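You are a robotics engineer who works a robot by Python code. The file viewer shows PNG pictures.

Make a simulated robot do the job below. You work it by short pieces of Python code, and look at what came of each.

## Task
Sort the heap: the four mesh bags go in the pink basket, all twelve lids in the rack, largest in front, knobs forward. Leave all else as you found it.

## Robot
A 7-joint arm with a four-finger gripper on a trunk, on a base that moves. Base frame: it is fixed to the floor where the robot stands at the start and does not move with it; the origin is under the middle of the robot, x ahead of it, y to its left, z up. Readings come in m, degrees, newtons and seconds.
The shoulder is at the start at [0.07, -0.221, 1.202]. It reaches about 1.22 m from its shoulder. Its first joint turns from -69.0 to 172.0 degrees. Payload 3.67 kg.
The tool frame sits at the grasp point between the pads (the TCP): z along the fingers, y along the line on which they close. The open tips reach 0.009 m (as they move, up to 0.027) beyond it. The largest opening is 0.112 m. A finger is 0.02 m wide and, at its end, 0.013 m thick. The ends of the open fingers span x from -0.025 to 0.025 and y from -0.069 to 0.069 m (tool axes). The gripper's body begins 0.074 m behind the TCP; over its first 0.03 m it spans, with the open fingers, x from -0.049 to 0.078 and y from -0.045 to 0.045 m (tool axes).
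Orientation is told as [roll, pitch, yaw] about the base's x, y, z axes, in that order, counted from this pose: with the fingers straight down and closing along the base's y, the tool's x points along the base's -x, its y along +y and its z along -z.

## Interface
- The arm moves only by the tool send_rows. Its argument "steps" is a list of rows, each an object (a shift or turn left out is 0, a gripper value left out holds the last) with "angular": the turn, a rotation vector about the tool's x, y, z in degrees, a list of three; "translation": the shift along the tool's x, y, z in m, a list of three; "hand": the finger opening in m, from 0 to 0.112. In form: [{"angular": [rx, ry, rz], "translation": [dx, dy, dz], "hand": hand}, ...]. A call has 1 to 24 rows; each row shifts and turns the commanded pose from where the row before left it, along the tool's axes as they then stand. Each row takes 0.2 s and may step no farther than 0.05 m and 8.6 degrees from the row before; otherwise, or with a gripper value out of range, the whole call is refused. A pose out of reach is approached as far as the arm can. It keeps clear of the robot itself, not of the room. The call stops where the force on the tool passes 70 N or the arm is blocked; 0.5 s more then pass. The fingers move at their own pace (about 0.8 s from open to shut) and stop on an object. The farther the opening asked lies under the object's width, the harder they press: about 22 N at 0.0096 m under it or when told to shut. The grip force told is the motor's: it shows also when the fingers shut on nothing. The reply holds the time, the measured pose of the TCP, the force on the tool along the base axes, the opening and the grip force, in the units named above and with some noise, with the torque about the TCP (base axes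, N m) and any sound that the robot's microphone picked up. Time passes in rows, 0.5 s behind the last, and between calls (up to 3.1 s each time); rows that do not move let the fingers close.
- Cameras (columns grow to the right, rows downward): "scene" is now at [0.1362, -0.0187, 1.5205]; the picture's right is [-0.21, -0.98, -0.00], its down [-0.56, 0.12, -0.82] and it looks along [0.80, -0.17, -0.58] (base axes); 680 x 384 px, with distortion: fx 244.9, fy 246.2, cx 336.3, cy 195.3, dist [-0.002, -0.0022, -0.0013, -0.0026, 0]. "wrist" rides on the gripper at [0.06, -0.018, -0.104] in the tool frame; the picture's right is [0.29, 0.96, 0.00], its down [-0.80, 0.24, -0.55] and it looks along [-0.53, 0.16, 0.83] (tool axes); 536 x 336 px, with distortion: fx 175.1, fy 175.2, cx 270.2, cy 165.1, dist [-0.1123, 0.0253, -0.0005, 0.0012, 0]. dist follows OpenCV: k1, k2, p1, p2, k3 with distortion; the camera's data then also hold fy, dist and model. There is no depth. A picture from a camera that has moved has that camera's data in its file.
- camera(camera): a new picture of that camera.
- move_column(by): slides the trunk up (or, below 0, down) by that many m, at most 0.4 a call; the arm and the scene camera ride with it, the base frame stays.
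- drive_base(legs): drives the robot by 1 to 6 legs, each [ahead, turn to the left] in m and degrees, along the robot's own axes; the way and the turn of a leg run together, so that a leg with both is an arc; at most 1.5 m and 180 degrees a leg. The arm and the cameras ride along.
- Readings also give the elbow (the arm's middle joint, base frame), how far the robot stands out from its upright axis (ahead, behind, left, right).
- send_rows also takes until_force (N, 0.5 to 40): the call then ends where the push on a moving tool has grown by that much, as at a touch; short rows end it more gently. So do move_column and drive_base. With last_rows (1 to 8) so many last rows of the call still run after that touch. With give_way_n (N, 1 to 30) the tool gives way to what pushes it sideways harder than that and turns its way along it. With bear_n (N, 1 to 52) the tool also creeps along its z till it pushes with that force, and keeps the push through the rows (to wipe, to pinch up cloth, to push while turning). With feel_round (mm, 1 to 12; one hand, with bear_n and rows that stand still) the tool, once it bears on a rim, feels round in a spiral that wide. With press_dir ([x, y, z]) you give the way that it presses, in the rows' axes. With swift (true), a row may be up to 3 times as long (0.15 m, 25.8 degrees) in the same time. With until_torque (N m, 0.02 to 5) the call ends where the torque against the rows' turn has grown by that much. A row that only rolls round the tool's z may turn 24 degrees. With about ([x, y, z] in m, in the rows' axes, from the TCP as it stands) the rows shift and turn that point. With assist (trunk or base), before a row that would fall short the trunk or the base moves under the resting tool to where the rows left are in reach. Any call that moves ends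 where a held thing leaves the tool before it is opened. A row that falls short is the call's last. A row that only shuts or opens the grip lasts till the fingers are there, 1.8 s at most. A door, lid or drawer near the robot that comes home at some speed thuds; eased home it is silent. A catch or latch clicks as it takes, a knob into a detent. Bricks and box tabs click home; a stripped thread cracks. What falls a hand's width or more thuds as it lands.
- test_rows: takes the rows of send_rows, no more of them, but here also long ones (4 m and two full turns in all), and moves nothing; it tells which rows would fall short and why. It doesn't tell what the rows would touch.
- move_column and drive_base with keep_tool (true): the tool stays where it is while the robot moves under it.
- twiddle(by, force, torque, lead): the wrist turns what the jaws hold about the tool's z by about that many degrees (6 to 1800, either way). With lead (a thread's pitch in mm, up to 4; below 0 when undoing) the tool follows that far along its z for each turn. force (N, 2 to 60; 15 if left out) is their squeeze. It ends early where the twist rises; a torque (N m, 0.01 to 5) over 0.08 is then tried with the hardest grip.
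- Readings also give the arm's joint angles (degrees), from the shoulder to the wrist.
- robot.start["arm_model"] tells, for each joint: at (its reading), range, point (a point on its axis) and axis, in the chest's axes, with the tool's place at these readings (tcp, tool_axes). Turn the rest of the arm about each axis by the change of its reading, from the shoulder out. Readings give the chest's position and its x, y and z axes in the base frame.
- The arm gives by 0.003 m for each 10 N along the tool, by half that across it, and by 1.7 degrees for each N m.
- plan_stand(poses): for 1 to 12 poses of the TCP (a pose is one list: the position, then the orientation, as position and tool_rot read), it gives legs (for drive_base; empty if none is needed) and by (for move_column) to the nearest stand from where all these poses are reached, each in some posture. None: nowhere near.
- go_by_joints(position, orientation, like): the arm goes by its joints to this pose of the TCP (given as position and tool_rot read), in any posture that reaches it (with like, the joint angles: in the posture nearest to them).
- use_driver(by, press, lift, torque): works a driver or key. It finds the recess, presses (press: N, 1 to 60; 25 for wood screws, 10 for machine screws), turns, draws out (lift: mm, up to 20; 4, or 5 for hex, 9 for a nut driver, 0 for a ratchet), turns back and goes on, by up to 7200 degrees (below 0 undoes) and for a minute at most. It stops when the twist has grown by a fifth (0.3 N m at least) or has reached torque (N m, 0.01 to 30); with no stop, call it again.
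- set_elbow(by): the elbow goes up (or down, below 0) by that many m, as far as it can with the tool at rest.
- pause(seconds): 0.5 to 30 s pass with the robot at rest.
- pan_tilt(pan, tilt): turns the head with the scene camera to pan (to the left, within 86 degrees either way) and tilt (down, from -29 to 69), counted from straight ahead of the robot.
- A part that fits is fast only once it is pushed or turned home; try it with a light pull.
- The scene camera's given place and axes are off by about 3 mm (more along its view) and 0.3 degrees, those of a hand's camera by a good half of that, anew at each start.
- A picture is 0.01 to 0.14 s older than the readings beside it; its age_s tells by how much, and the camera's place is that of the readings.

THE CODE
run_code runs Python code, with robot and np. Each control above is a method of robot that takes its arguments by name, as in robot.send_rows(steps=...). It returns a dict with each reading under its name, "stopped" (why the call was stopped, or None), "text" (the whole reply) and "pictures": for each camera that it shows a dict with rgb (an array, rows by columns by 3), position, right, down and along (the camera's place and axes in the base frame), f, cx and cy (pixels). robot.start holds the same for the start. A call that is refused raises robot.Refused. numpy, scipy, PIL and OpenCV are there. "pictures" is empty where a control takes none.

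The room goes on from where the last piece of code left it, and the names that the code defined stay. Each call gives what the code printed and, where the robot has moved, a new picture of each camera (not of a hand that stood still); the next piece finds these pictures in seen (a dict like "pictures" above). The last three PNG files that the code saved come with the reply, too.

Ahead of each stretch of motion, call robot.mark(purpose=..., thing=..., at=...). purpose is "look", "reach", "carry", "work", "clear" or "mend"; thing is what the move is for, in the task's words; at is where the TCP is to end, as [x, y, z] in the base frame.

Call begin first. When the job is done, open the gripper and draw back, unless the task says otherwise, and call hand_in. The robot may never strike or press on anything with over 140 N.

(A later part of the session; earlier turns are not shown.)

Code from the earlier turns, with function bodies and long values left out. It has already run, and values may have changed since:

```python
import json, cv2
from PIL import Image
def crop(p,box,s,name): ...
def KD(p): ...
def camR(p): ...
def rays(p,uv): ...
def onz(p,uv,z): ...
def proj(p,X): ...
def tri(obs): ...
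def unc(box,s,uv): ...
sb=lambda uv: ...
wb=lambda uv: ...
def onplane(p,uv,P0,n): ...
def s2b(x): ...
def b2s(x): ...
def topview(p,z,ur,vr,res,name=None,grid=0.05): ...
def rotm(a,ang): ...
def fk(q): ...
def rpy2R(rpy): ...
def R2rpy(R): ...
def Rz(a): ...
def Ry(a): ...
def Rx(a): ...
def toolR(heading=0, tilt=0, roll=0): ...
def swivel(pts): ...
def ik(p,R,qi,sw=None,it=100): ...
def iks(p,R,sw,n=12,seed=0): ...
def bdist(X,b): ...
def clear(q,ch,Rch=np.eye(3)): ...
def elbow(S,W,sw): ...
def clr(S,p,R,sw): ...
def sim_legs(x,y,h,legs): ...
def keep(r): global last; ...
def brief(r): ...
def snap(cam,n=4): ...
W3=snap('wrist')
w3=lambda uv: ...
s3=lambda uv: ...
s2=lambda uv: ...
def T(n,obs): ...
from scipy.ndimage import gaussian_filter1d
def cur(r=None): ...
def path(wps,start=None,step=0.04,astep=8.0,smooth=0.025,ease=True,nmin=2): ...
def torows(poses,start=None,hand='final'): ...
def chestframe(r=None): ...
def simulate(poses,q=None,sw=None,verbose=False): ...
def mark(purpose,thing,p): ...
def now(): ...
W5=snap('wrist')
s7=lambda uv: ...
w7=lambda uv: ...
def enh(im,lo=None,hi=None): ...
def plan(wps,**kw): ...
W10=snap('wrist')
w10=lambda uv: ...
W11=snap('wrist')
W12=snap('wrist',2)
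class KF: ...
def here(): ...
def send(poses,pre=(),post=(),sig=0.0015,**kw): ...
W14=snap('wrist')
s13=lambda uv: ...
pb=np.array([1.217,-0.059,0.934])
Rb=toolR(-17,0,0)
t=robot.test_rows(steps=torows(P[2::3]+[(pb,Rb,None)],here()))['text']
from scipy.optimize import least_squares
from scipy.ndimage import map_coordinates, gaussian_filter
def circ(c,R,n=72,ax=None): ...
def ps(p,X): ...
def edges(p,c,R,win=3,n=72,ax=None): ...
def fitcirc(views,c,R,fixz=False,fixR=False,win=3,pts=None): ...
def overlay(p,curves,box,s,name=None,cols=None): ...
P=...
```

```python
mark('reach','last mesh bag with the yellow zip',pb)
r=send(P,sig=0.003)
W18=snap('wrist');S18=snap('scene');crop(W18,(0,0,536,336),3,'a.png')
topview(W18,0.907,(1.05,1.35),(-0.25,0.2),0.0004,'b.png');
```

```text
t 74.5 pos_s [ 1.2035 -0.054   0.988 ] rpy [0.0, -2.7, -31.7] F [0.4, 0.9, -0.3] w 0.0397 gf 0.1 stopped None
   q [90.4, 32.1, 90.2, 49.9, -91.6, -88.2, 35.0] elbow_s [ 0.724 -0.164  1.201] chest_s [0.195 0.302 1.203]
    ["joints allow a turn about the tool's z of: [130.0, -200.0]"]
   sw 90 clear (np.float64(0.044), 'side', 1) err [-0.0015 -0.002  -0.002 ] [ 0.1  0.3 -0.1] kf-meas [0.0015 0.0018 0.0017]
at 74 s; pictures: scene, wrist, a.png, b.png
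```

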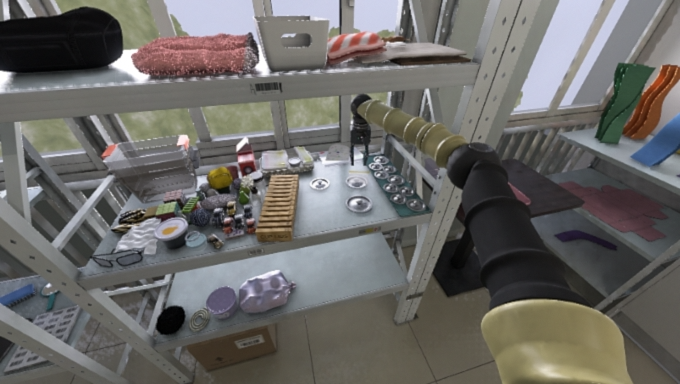

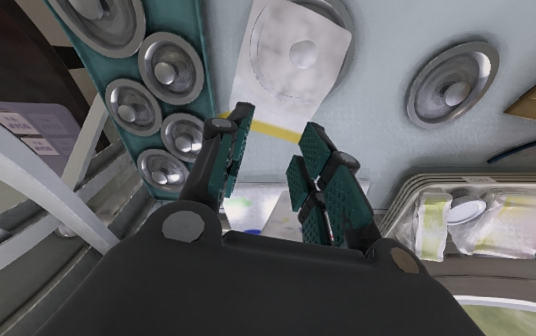

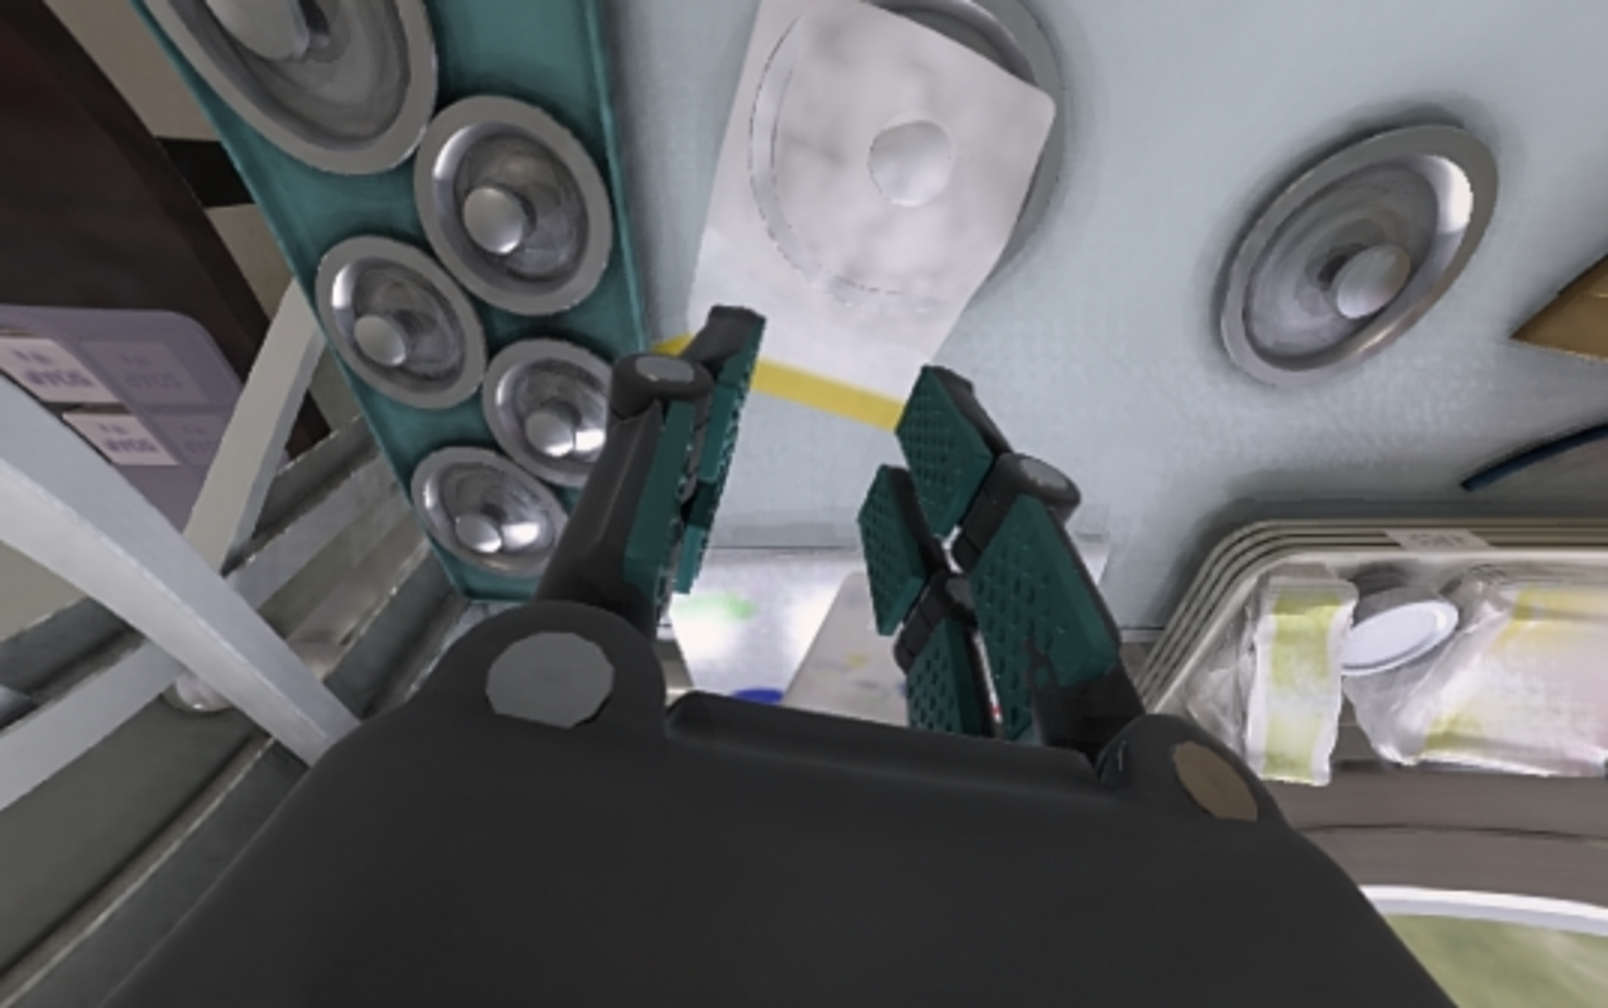

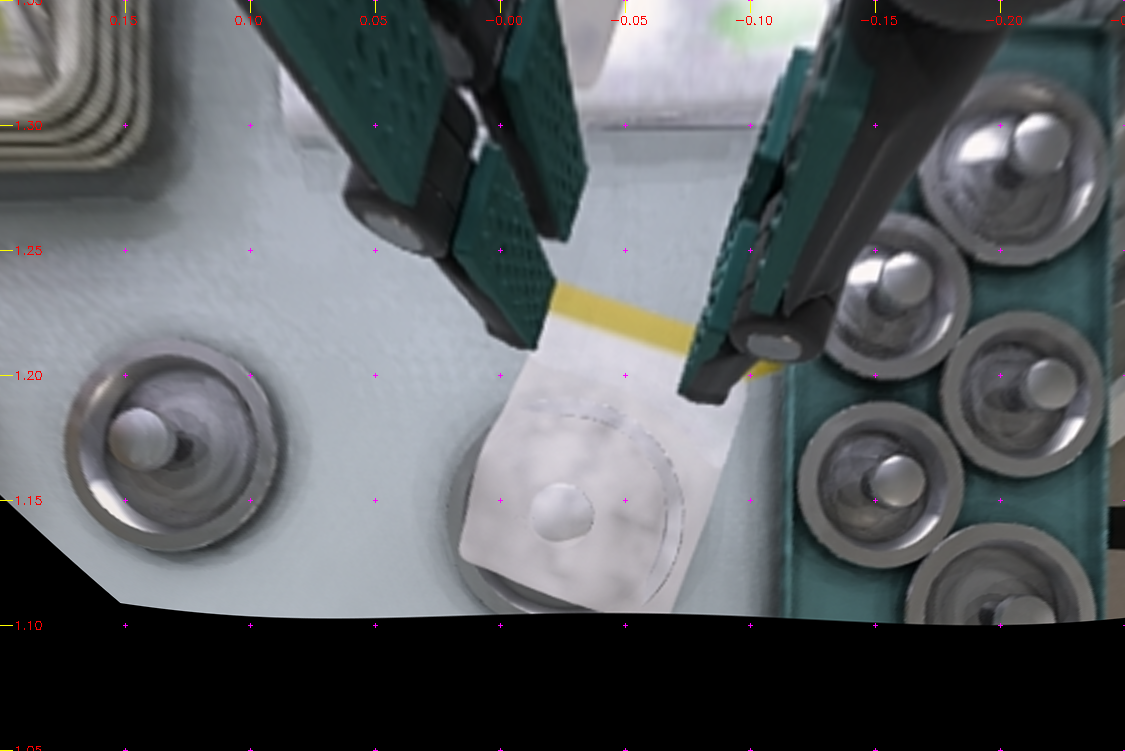

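```python
pb=np.array([1.218,-0.058,0.934])
P=plan([([1.217,-0.058,0.96],Rb,0.04),(pb,Rb,0.04)],step=0.02,smooth=0.01)
r=send(P)
W19=snap('wrist')
mark('work','last mesh bag with the yellow zip',[1.218,-0.058,0.928])
r=send([],pre=[dict(translation=[0,0,0.003]),dict(),dict(hand=0.0),dict()],bear_n=5)
W20=snap('wrist',2);crop(W19,(0,0,536,336),2,'a.png');crop(W20,(150,20,400,220),4,'b.png')
```

```text
t 76.0 pos_s [ 1.2161 -0.0599  0.9314] rpy [0.1, 0.1, -31.7] F [0.9, -0.2, 0.2] w 0.0397 gf 0.1 stopped None
   q [87.4, 28.1, 89.1, 40.7, -89.8, -86.7, 29.8] elbow_s [ 0.741 -0.131  1.179] chest_s [0.195 0.302 1.203]
    ["joints allow a turn about the tool's z of: [140.0, -200.0]"]
   sw 91 clear (np.float64(0.056), 'back', 2) err [-0.0019 -0.0019 -0.0026] [ 0.1  0.1 -0.1] kf-meas [0.0014 0.0014 0.0019]
t 77.9 pos_s [ 1.2164 -0.0597  0.9273] rpy [0.2, 0.3, -31.8] F [-0.8, 0.1, 4.4] w 0.0032 gf 18.4 stopped None
   q [87.2, 27.9, 88.7, 40.4, -89.3, -86.4, 29.7] elbow_s [ 0.739 -0.129  1.178] chest_s [0.194 0.302 1.203]
    ['mean force: [-0.01, -0.12, 4.76]', "joints allow a turn about the tool's z of: [140.0, -200.0]"]
   sw 92 clear (np.float64(0.052), 'back', 2) err [-0.0011 -0.0012 -0.006 ] [ 0.3  0.2 -0.2] kf-meas [0. 0. 0.]
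at 78 s; pictures: scene, wrist, a.png, b.png
```

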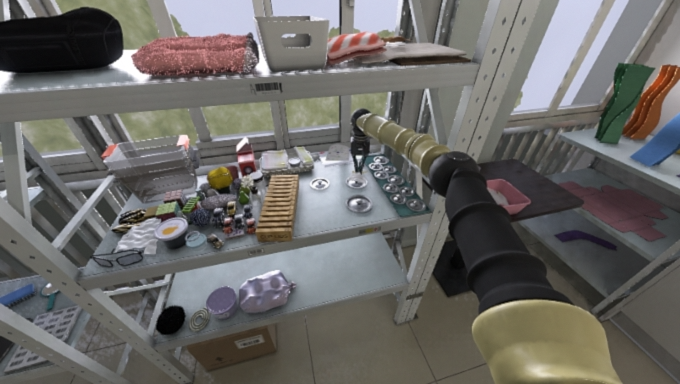

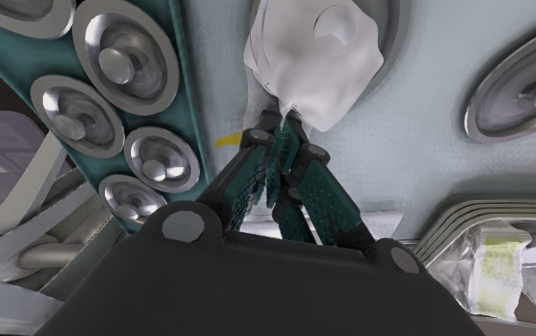

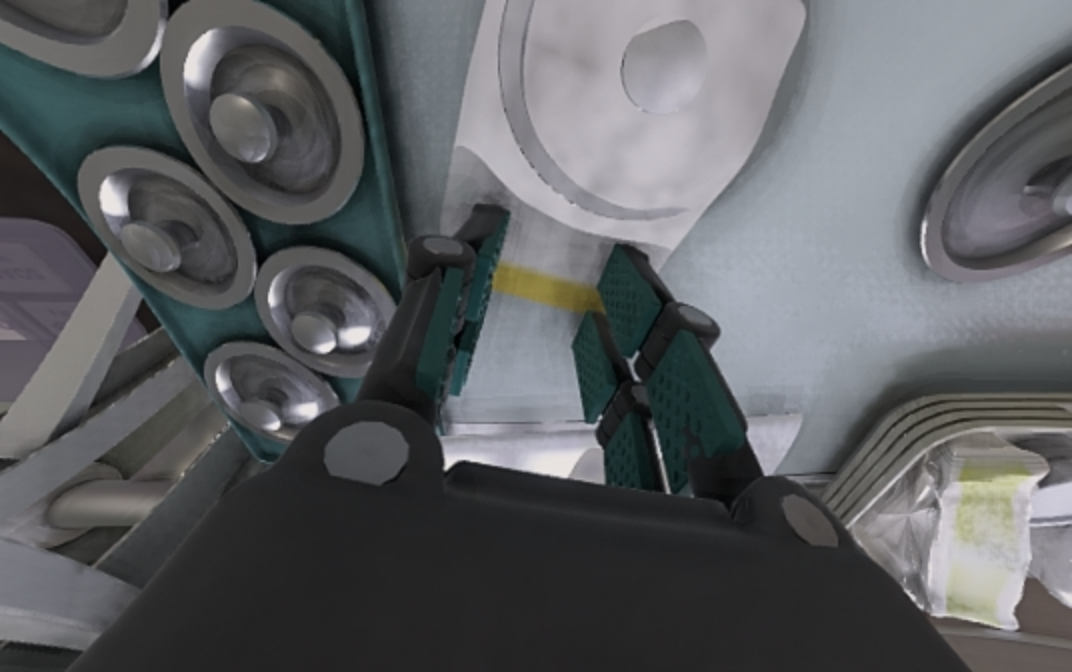

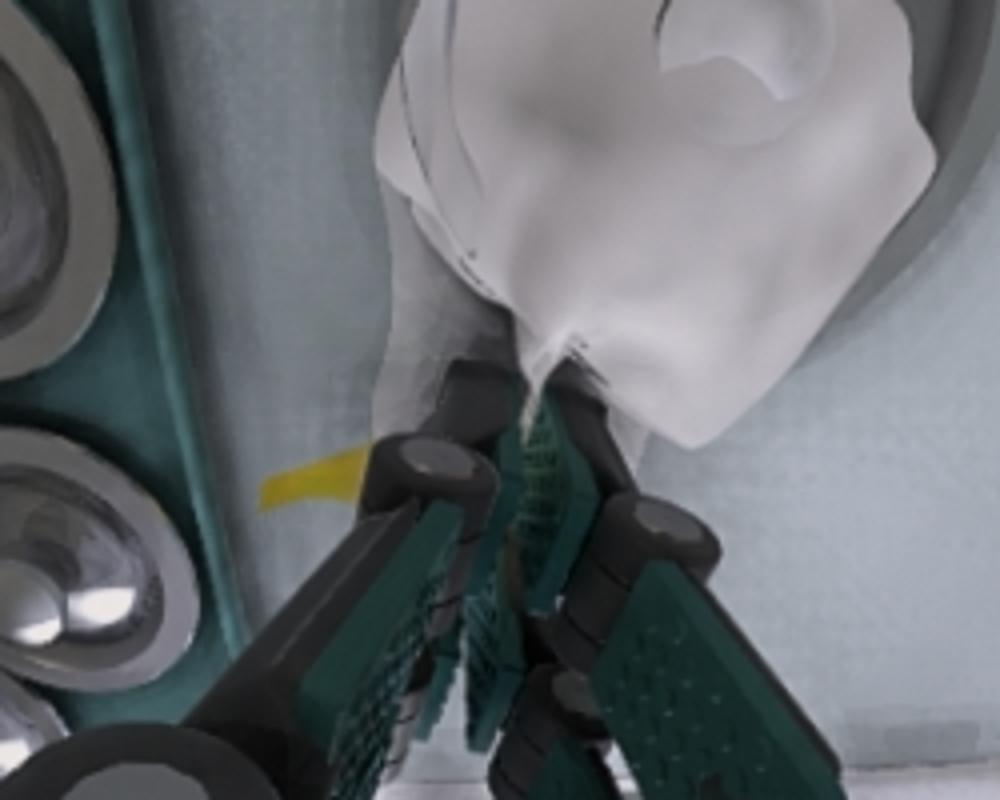

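```python
mark('carry','last mesh bag with the yellow zip',[1.04,-0.68,0.82])
P=plan([([1.20,-0.045,0.985],toolR(-19,3,0)),([1.11,0.005,1.035],toolR(-28,14,0))],step=0.03,smooth=0.02);simulate(P)
r=send(P)
W21=snap('wrist');S21=snap('scene');crop(W21,(0,0,536,336),3,'a.png');crop(S21,(300,120,440,230),8,'b.png')
```

```text
sim: n 7 end q [ 95.  43.  87.  82. -99. -86.  68.] sw 92 worst (np.float64(0.039), 'side', 1, 3)
t 80.8 pos_s [1.1121 0.0062 1.0349] rpy [0.0, -14.0, -43.0] F [0.0, -0.7, 0.8] w 0.0032 gf 18.6 stopped None
   q [95.1, 42.8, 86.7, 82.1, -99.3, -85.4, 68.0] elbow_s [ 0.67  -0.243  1.24 ] chest_s [0.195 0.304 1.207]
    ["joints allow a turn about the tool's z of: [100.0, -240.0]"]
   sw 92 clear (np.float64(0.043), 'upper', 1) err [ 0.0021  0.0012 -0.0001] [ 0.   0.  -0.4] kf-meas [-0.0014 -0.0007  0.0001]
at 81 s; pictures: scene, wrist, a.png, b.png
```

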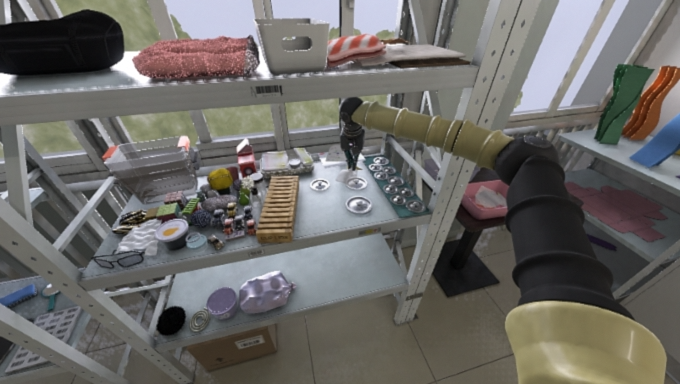

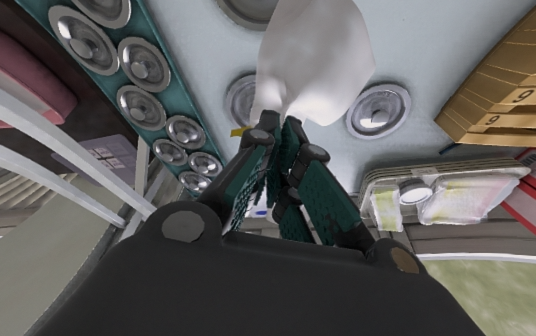

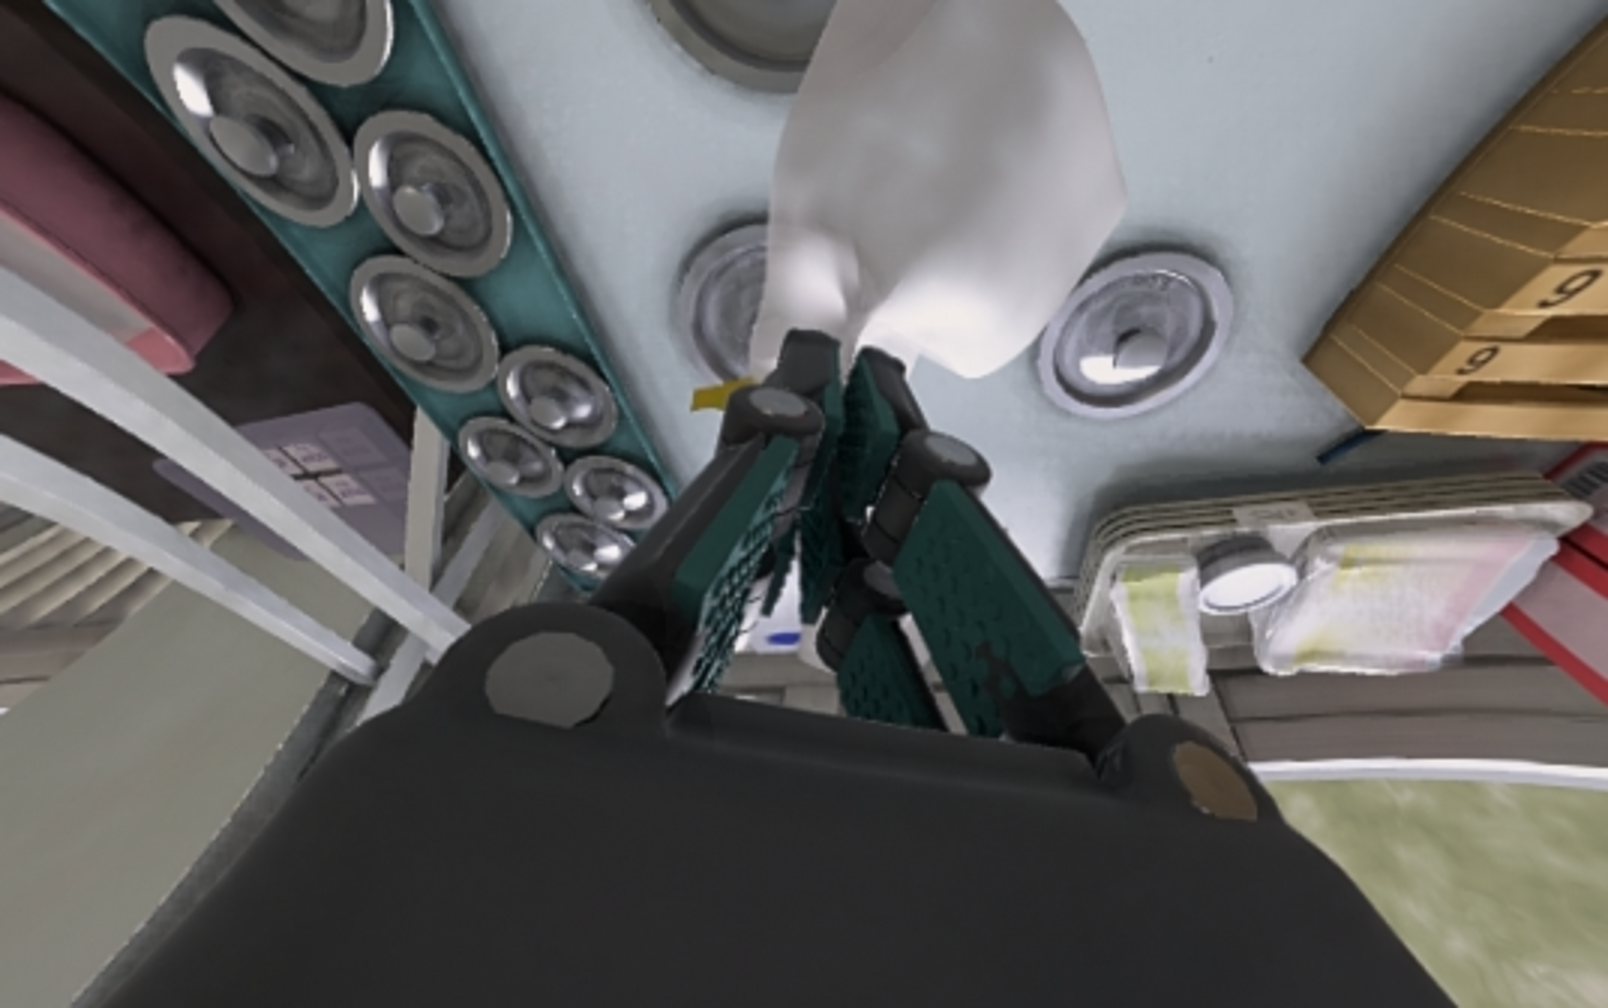

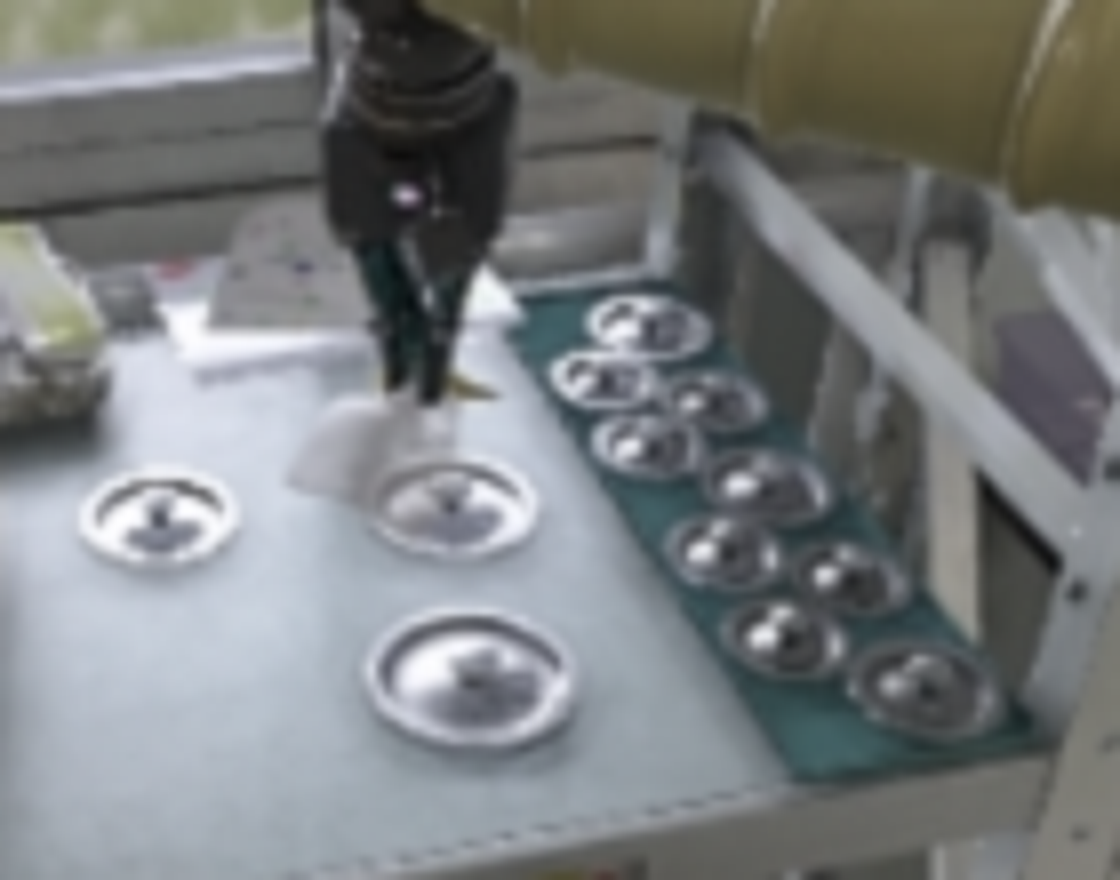

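```python
P=plan([([0.93,0.0,1.04],toolR(-28,19,0)),([0.78,-0.17,1.03],toolR(-26,25,0)),([0.785,-0.44,1.01],toolR(-32,33,0)),([1.04,-0.69,0.93],toolR(-41,43,0))],step=0.048,smooth=0.04);simulate(P)
r=send(P,sig=0.004)
S22=snap('scene',1);W22=snap('wrist',1)
P=plan([([1.055,-0.705,0.87],toolR(-42,45,0)),([1.045,-0.705,0.81],toolR(-42,45,0))],step=0.035,smooth=0.015);simulate(P)
r=send(P,sig=0.003)
S23=snap('scene',2);crop(S23,(400,120,600,260),5,'b.png')
```

```text
sim: n 23 end q [  87.   67.   78.   46. -101.  -39.   31.] sw 104 worst (np.float64(0.042), 'upper', 1, 0)
t 86.1 pos_s [ 1.0403 -0.6951  0.9276] rpy [0.1, -43.4, -55.6] F [0.3, -0.5, -0.2] w 0.0032 gf 18.8 stopped None
   q [89.7, 69.3, 77.3, 53.0, -109.1, -41.1, 37.8] elbow_s [ 0.481 -0.392  1.194] chest_s [0.195 0.269 1.204]
    ["joints allow a turn about the tool's z of: [140.0, -200.0]"]
   sw 102 clear (np.float64(0.169), 'side', 1) err [ 0.0003 -0.0051 -0.0024] [-0.2 -0.3  0.1] kf-meas [-0.      0.0048  0.0023]
sim: n 5 end q [  79.   64.   76.   43. -107.  -30.   41.] sw 111 worst (np.float64(0.05), 'table', 2, 4)
t 88.0 pos_s [ 1.0449 -0.7108  0.8087] rpy [-0.2, -44.7, -55.7] F [-0.4, -0.3, -0.5] w 0.0032 gf 18.5 stopped None
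   q [78.6, 62.9, 75.9, 40.7, -102.2, -29.0, 36.0] elbow_s [ 0.526 -0.365  1.137] chest_s [0.195 0.273 1.203]
    ["joints allow a turn about the tool's z of: [140.0, -200.0]"]
   sw 111 clear (np.float64(0.05), 'table', 2) err [-0.0001 -0.0058 -0.0013] [0.1 0.3 0.8] kf-meas [0.001  0.0051 0.0012]
at 88 s; pictures: scene, wrist, b.png
```

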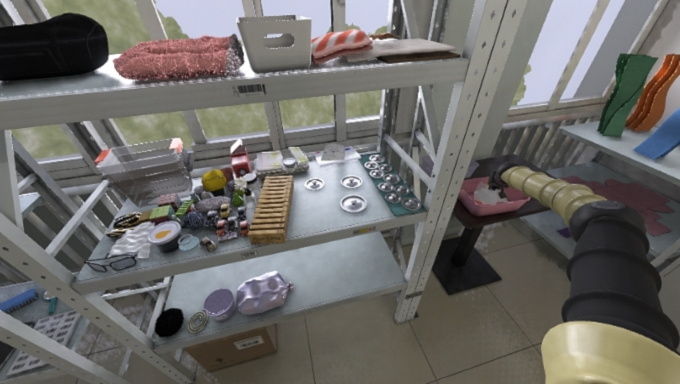

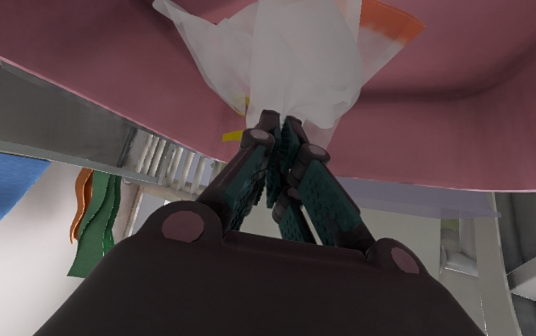

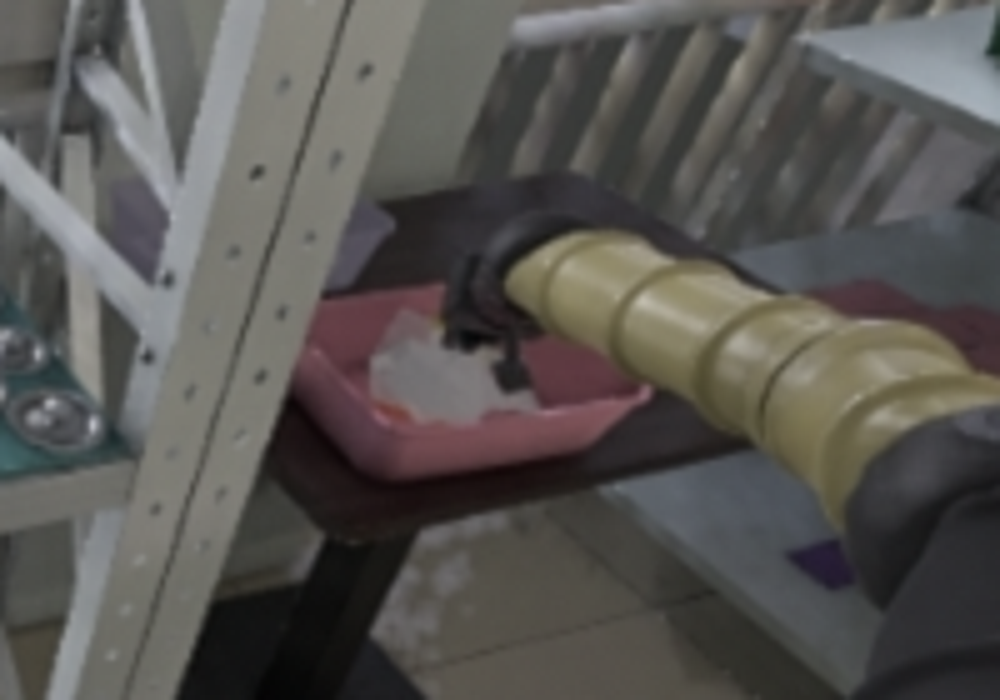

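```python
mark('clear','last mesh bag with the yellow zip',[0.98,-0.645,0.92])
P=plan([([1.03,-0.695,0.855],toolR(-42,45,0),0.05),([0.98,-0.645,0.92],toolR(-40,44,0),0.05)],step=0.04)
P=[(p,R,0.05) for p,R,h in P]
r=send(P,pre=[dict(hand=0.05),dict()],sig=0.004)
S24=snap('scene',4);W24=snap('wrist',2);crop(S24,(440,160,550,230),9,'b.png');crop(W24,(130,0,450,140),4,'a.png')
```

```text
t 90.4 pos_s [ 0.9779 -0.6475  0.9222] rpy [0.1, -44.3, -55.1] F [0.0, -0.1, -0.9] w 0.0498 gf 0.1 stopped None
   q [92.4, 79.0, 74.9, 71.9, -120.4, -43.7, 50.6] elbow_s [ 0.401 -0.421  1.196] chest_s [0.195 0.274 1.202]
    ["joints allow a turn about the tool's z of: [120.0, -220.0]"]
   sw 101 clear (np.float64(0.153), 'side', 1) err [-0.0021 -0.0025  0.0022] [-0.1 -0.3 -0.4] kf-meas [ 0.0016  0.0026 -0.002 ]
at 90 s; pictures: scene, wrist, b.png, a.png
```

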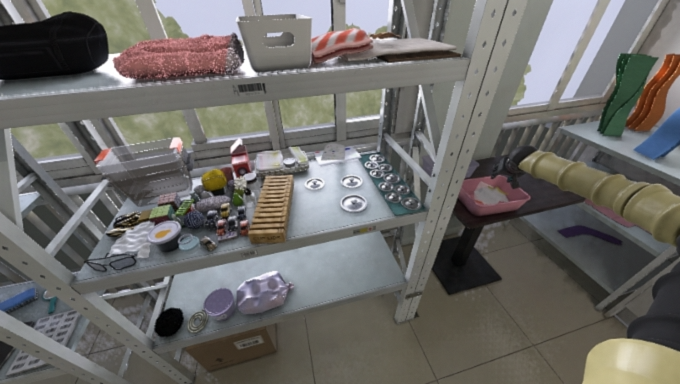

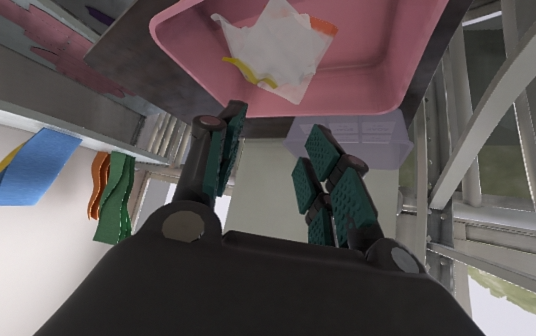

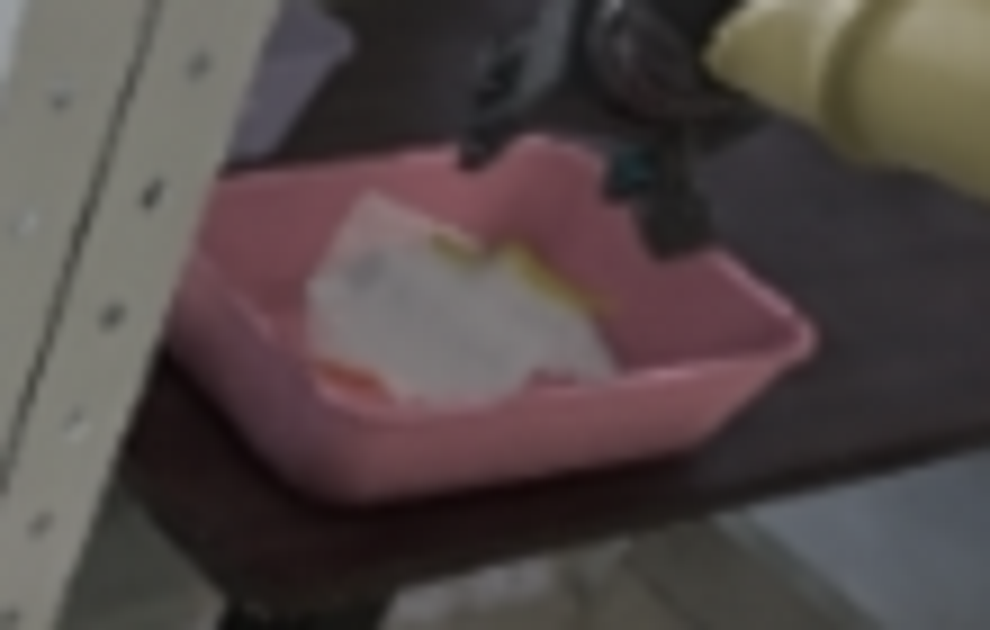

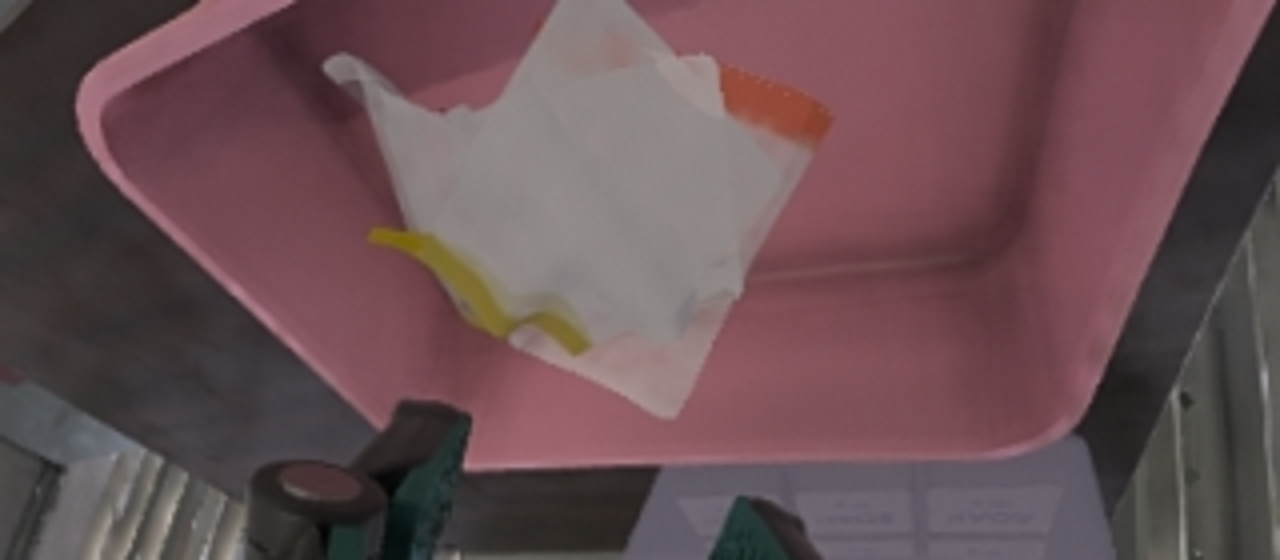

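```python
LID=dict(a=[1.0562,-0.147,0.032],b=[1.107,-0.1955,0.037],c=[1.1584,-0.1486,0.032],d=[1.1926,-0.203,0.032],e=[1.2323,-0.1515,0.032],f=[1.2814,-0.201,0.037],
 g=[0.984,-0.146,0.032],h=[1.021,-0.2,0.032],i=[0.937,-0.193,0.037],L8=[1.167,0.13,0.042],L9=[1.1447,-0.0253,0.047],L10=[1.004,0.014,0.052])
VW=dict(W10=W10,W14=W14,W18=W18,W19=W19,W21=W21,W3=W3)
use=dict(a=['W10','W14','W21'],b=['W10','W14','W18','W21'],c=['W10','W14','W18','W19','W21'],d=['W10','W14','W18','W19','W21'],e=['W10','W14','W18','W19','W21'],f=['W10','W14','W18','W21'],g=['W10','W21'],h=['W10','W21'],L8=['W18','W19','W21'],L9=['W14','W21'],L10=['W14','W21'])
for n,vs in use.items():
    z=0.910 if n[0]=='L' else 0.913
    print(n,fitcirc([VW[v] for v in vs],np.r_[LID[n][:2],z],LID[n][2],win=2.5,fixR=n in('L9','L10','g','h'),fixz=n in('L9','L10','g','h')))
for n,vs,R in [('a',['W10','W14','W21'],0.0095),('c',['W10','W18','W19','W21'],0.0095),('d',['W10','W18','W19','W21'],0.0095),('b',['W10','W14','W21'],0.011),('L8',['W18','W21'],0.011)]:
    print('knob',n,fitcirc([VW[v] for v in vs],np.r_[LID[n][:2],0.9205 if n[0]=='L' else 0.9235],R,win=2))
cs=[]
for n in 'cde': cs+=[circ(np.r_[LID[n][:2],0.913],LID[n][2]),circ(np.r_[LID[n][:2],0.9235],0.0095,24)]
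overlay(W19,cs,(30,0,200,200),6,'a.png',cols=[(255,0,0),(0,255,0)]*3)
crop(W19,(30,0,200,160),7,'b.png');crop(W19,(450,20,536,150),8,'c.png')
```

```text
a (array([ 1.056 , -0.1467,  0.9142,  0.0322]), np.float64(0.32), 161)
b (array([ 1.1046, -0.1927,  0.9157,  0.0366]), np.float64(0.4), 227)
c (array([ 1.1553, -0.147 ,  0.9159,  0.0317]), np.float64(0.31), 342)
d (array([ 1.1903, -0.2019,  0.9149,  0.0318]), np.float64(0.45), 335)
e (array([ 1.2265, -0.1486,  0.9172,  0.0317]), np.float64(0.4), 308)
f (array([ 1.2756, -0.1977,  0.9161,  0.0368]), np.float64(0.45), 235)
g (array([ 0.9831, -0.1455,  0.913 ,  0.032 ]), np.float64(0.19), 41)
h (array([ 1.0202, -0.1999,  0.913 ,  0.032 ]), np.float64(0.43), 78)
L8 (array([1.1655, 0.1305, 0.9092, 0.0414]), np.float64(0.71), 128)
L9 (array([ 1.1439, -0.0265,  0.91  ,  0.047 ]), np.float64(0.22), 99)
L10 (array([1.0028, 0.012 , 0.91  , 0.052 ]), np.float64(0.51), 56)
knob a (array([ 1.0562, -0.1471,  0.9243,  0.0096]), np.float64(0.47), 179)
knob c (array([ 1.156 , -0.1475,  0.9257,  0.0099]), np.float64(0.5), 220)
knob d (array([ 1.19  , -0.2017,  0.927 ,  0.0089]), np.float64(0.32), 268)
knob b (array([ 1.1062, -0.1952,  0.9248,  0.01  ]), np.float64(0.24), 173)
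knob L8 (array([1.1677, 0.131 , 0.9209, 0.0106]), np.float64(0.45), 98)
at 90 s; pictures: a.png, b.png, c.png
```

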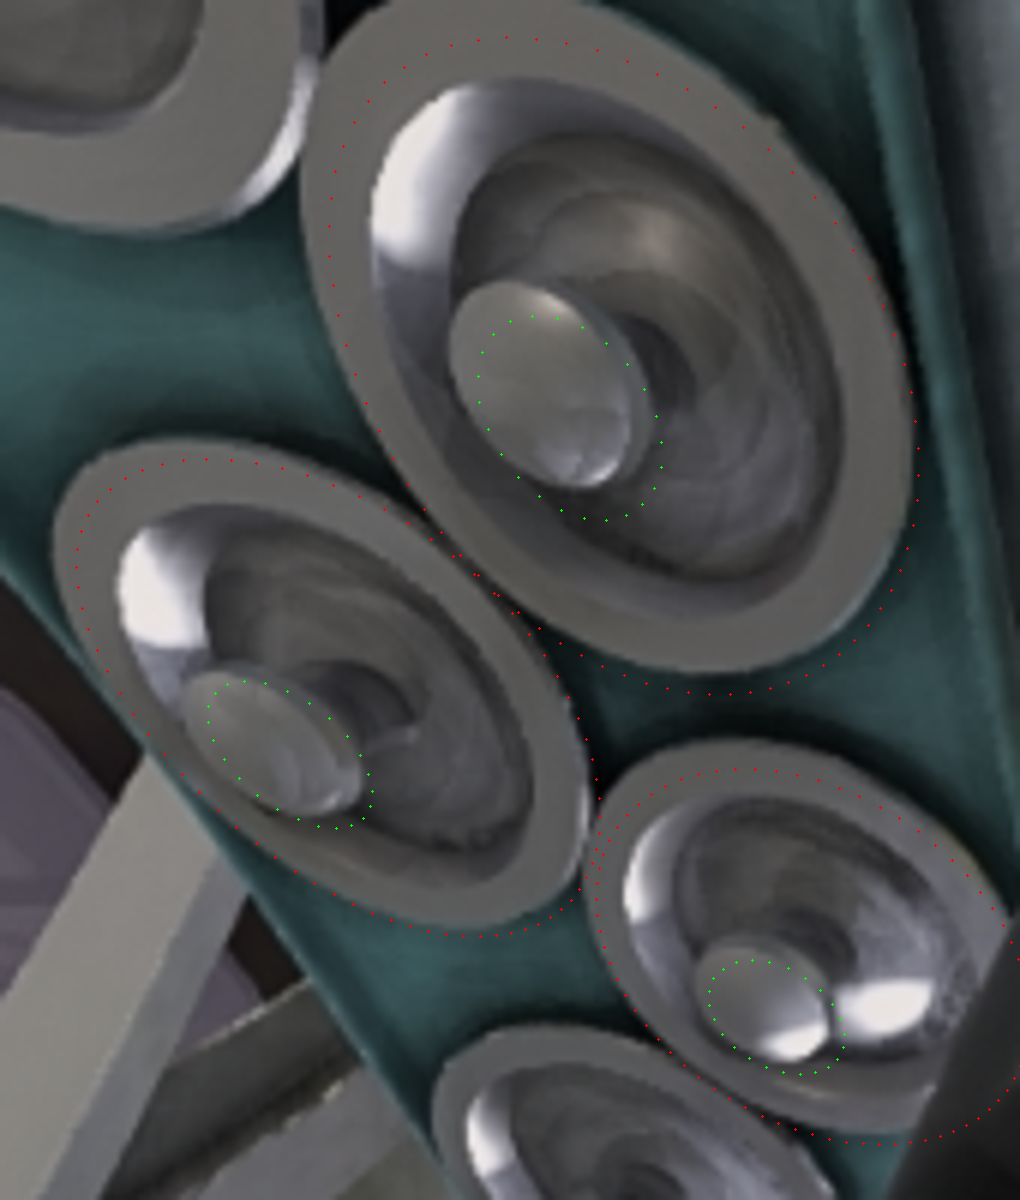

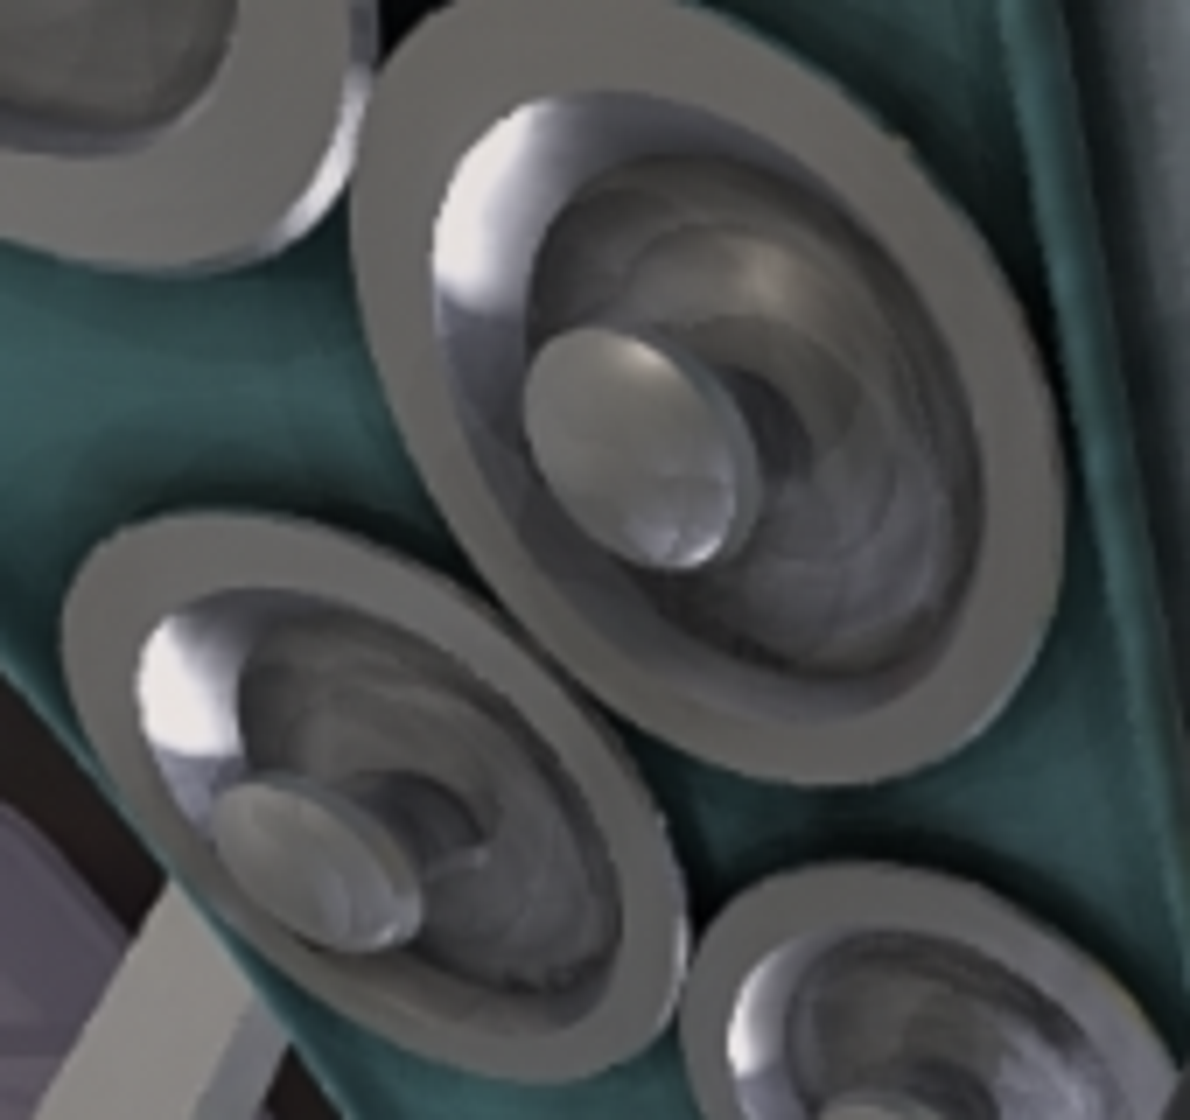

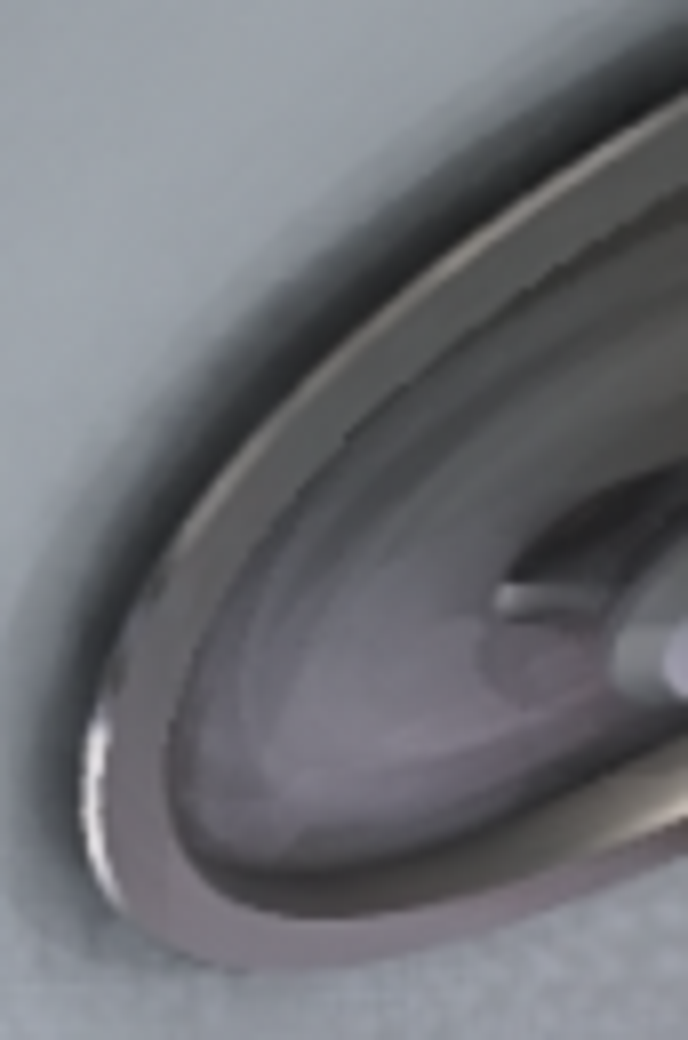

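```python
def gridcrop(img,box,s,name=None,step=5,gam=1.0):
    im=np.array(Image.fromarray(img).crop(box).resize(((box[2]-box[0])*s,(box[3]-box[1])*s),Image.BICUBIC))
    if gam!=1: im=(255*(im/255.)**gam).astype(np.uint8)
    for x in range((box[0]//step+1)*step,box[2],step):
        X=int((x-box[0]+0.5)*s);cv2.line(im,(X,0),(X,8),(255,255,0),1)
        if x%(2*step)==0: cv2.putText(im,str(x),(X-12,20),0,0.4,(255,0,0),1)
    for y in range((box[1]//step+1)*step,box[3],step):
        Y=int((y-box[1]+0.5)*s);cv2.line(im,(0,Y),(8,Y),(255,255,0),1)
        if y%(2*step)==0: cv2.putText(im,str(y),(10,Y+4),0,0.4,(255,0,0),1)
    if name: Image.fromarray(im).save(name)
    return im
gridcrop(W11['rgb'],(210,95,350,225),8,'a.png',gam=0.7)
gridcrop(W5['rgb'],(210,95,350,225),8,'b.png',gam=0.7)
a=gridcrop(W3['rgb'],(130,85,210,205),8,gam=0.7);b=gridcrop(W3['rgb'],(320,135,420,255),8,gam=0.7);Image.fromarray(np.hstack([a,b])).save('c.png')
```

```text
at 90 s; pictures: a.png, b.png, c.png
```

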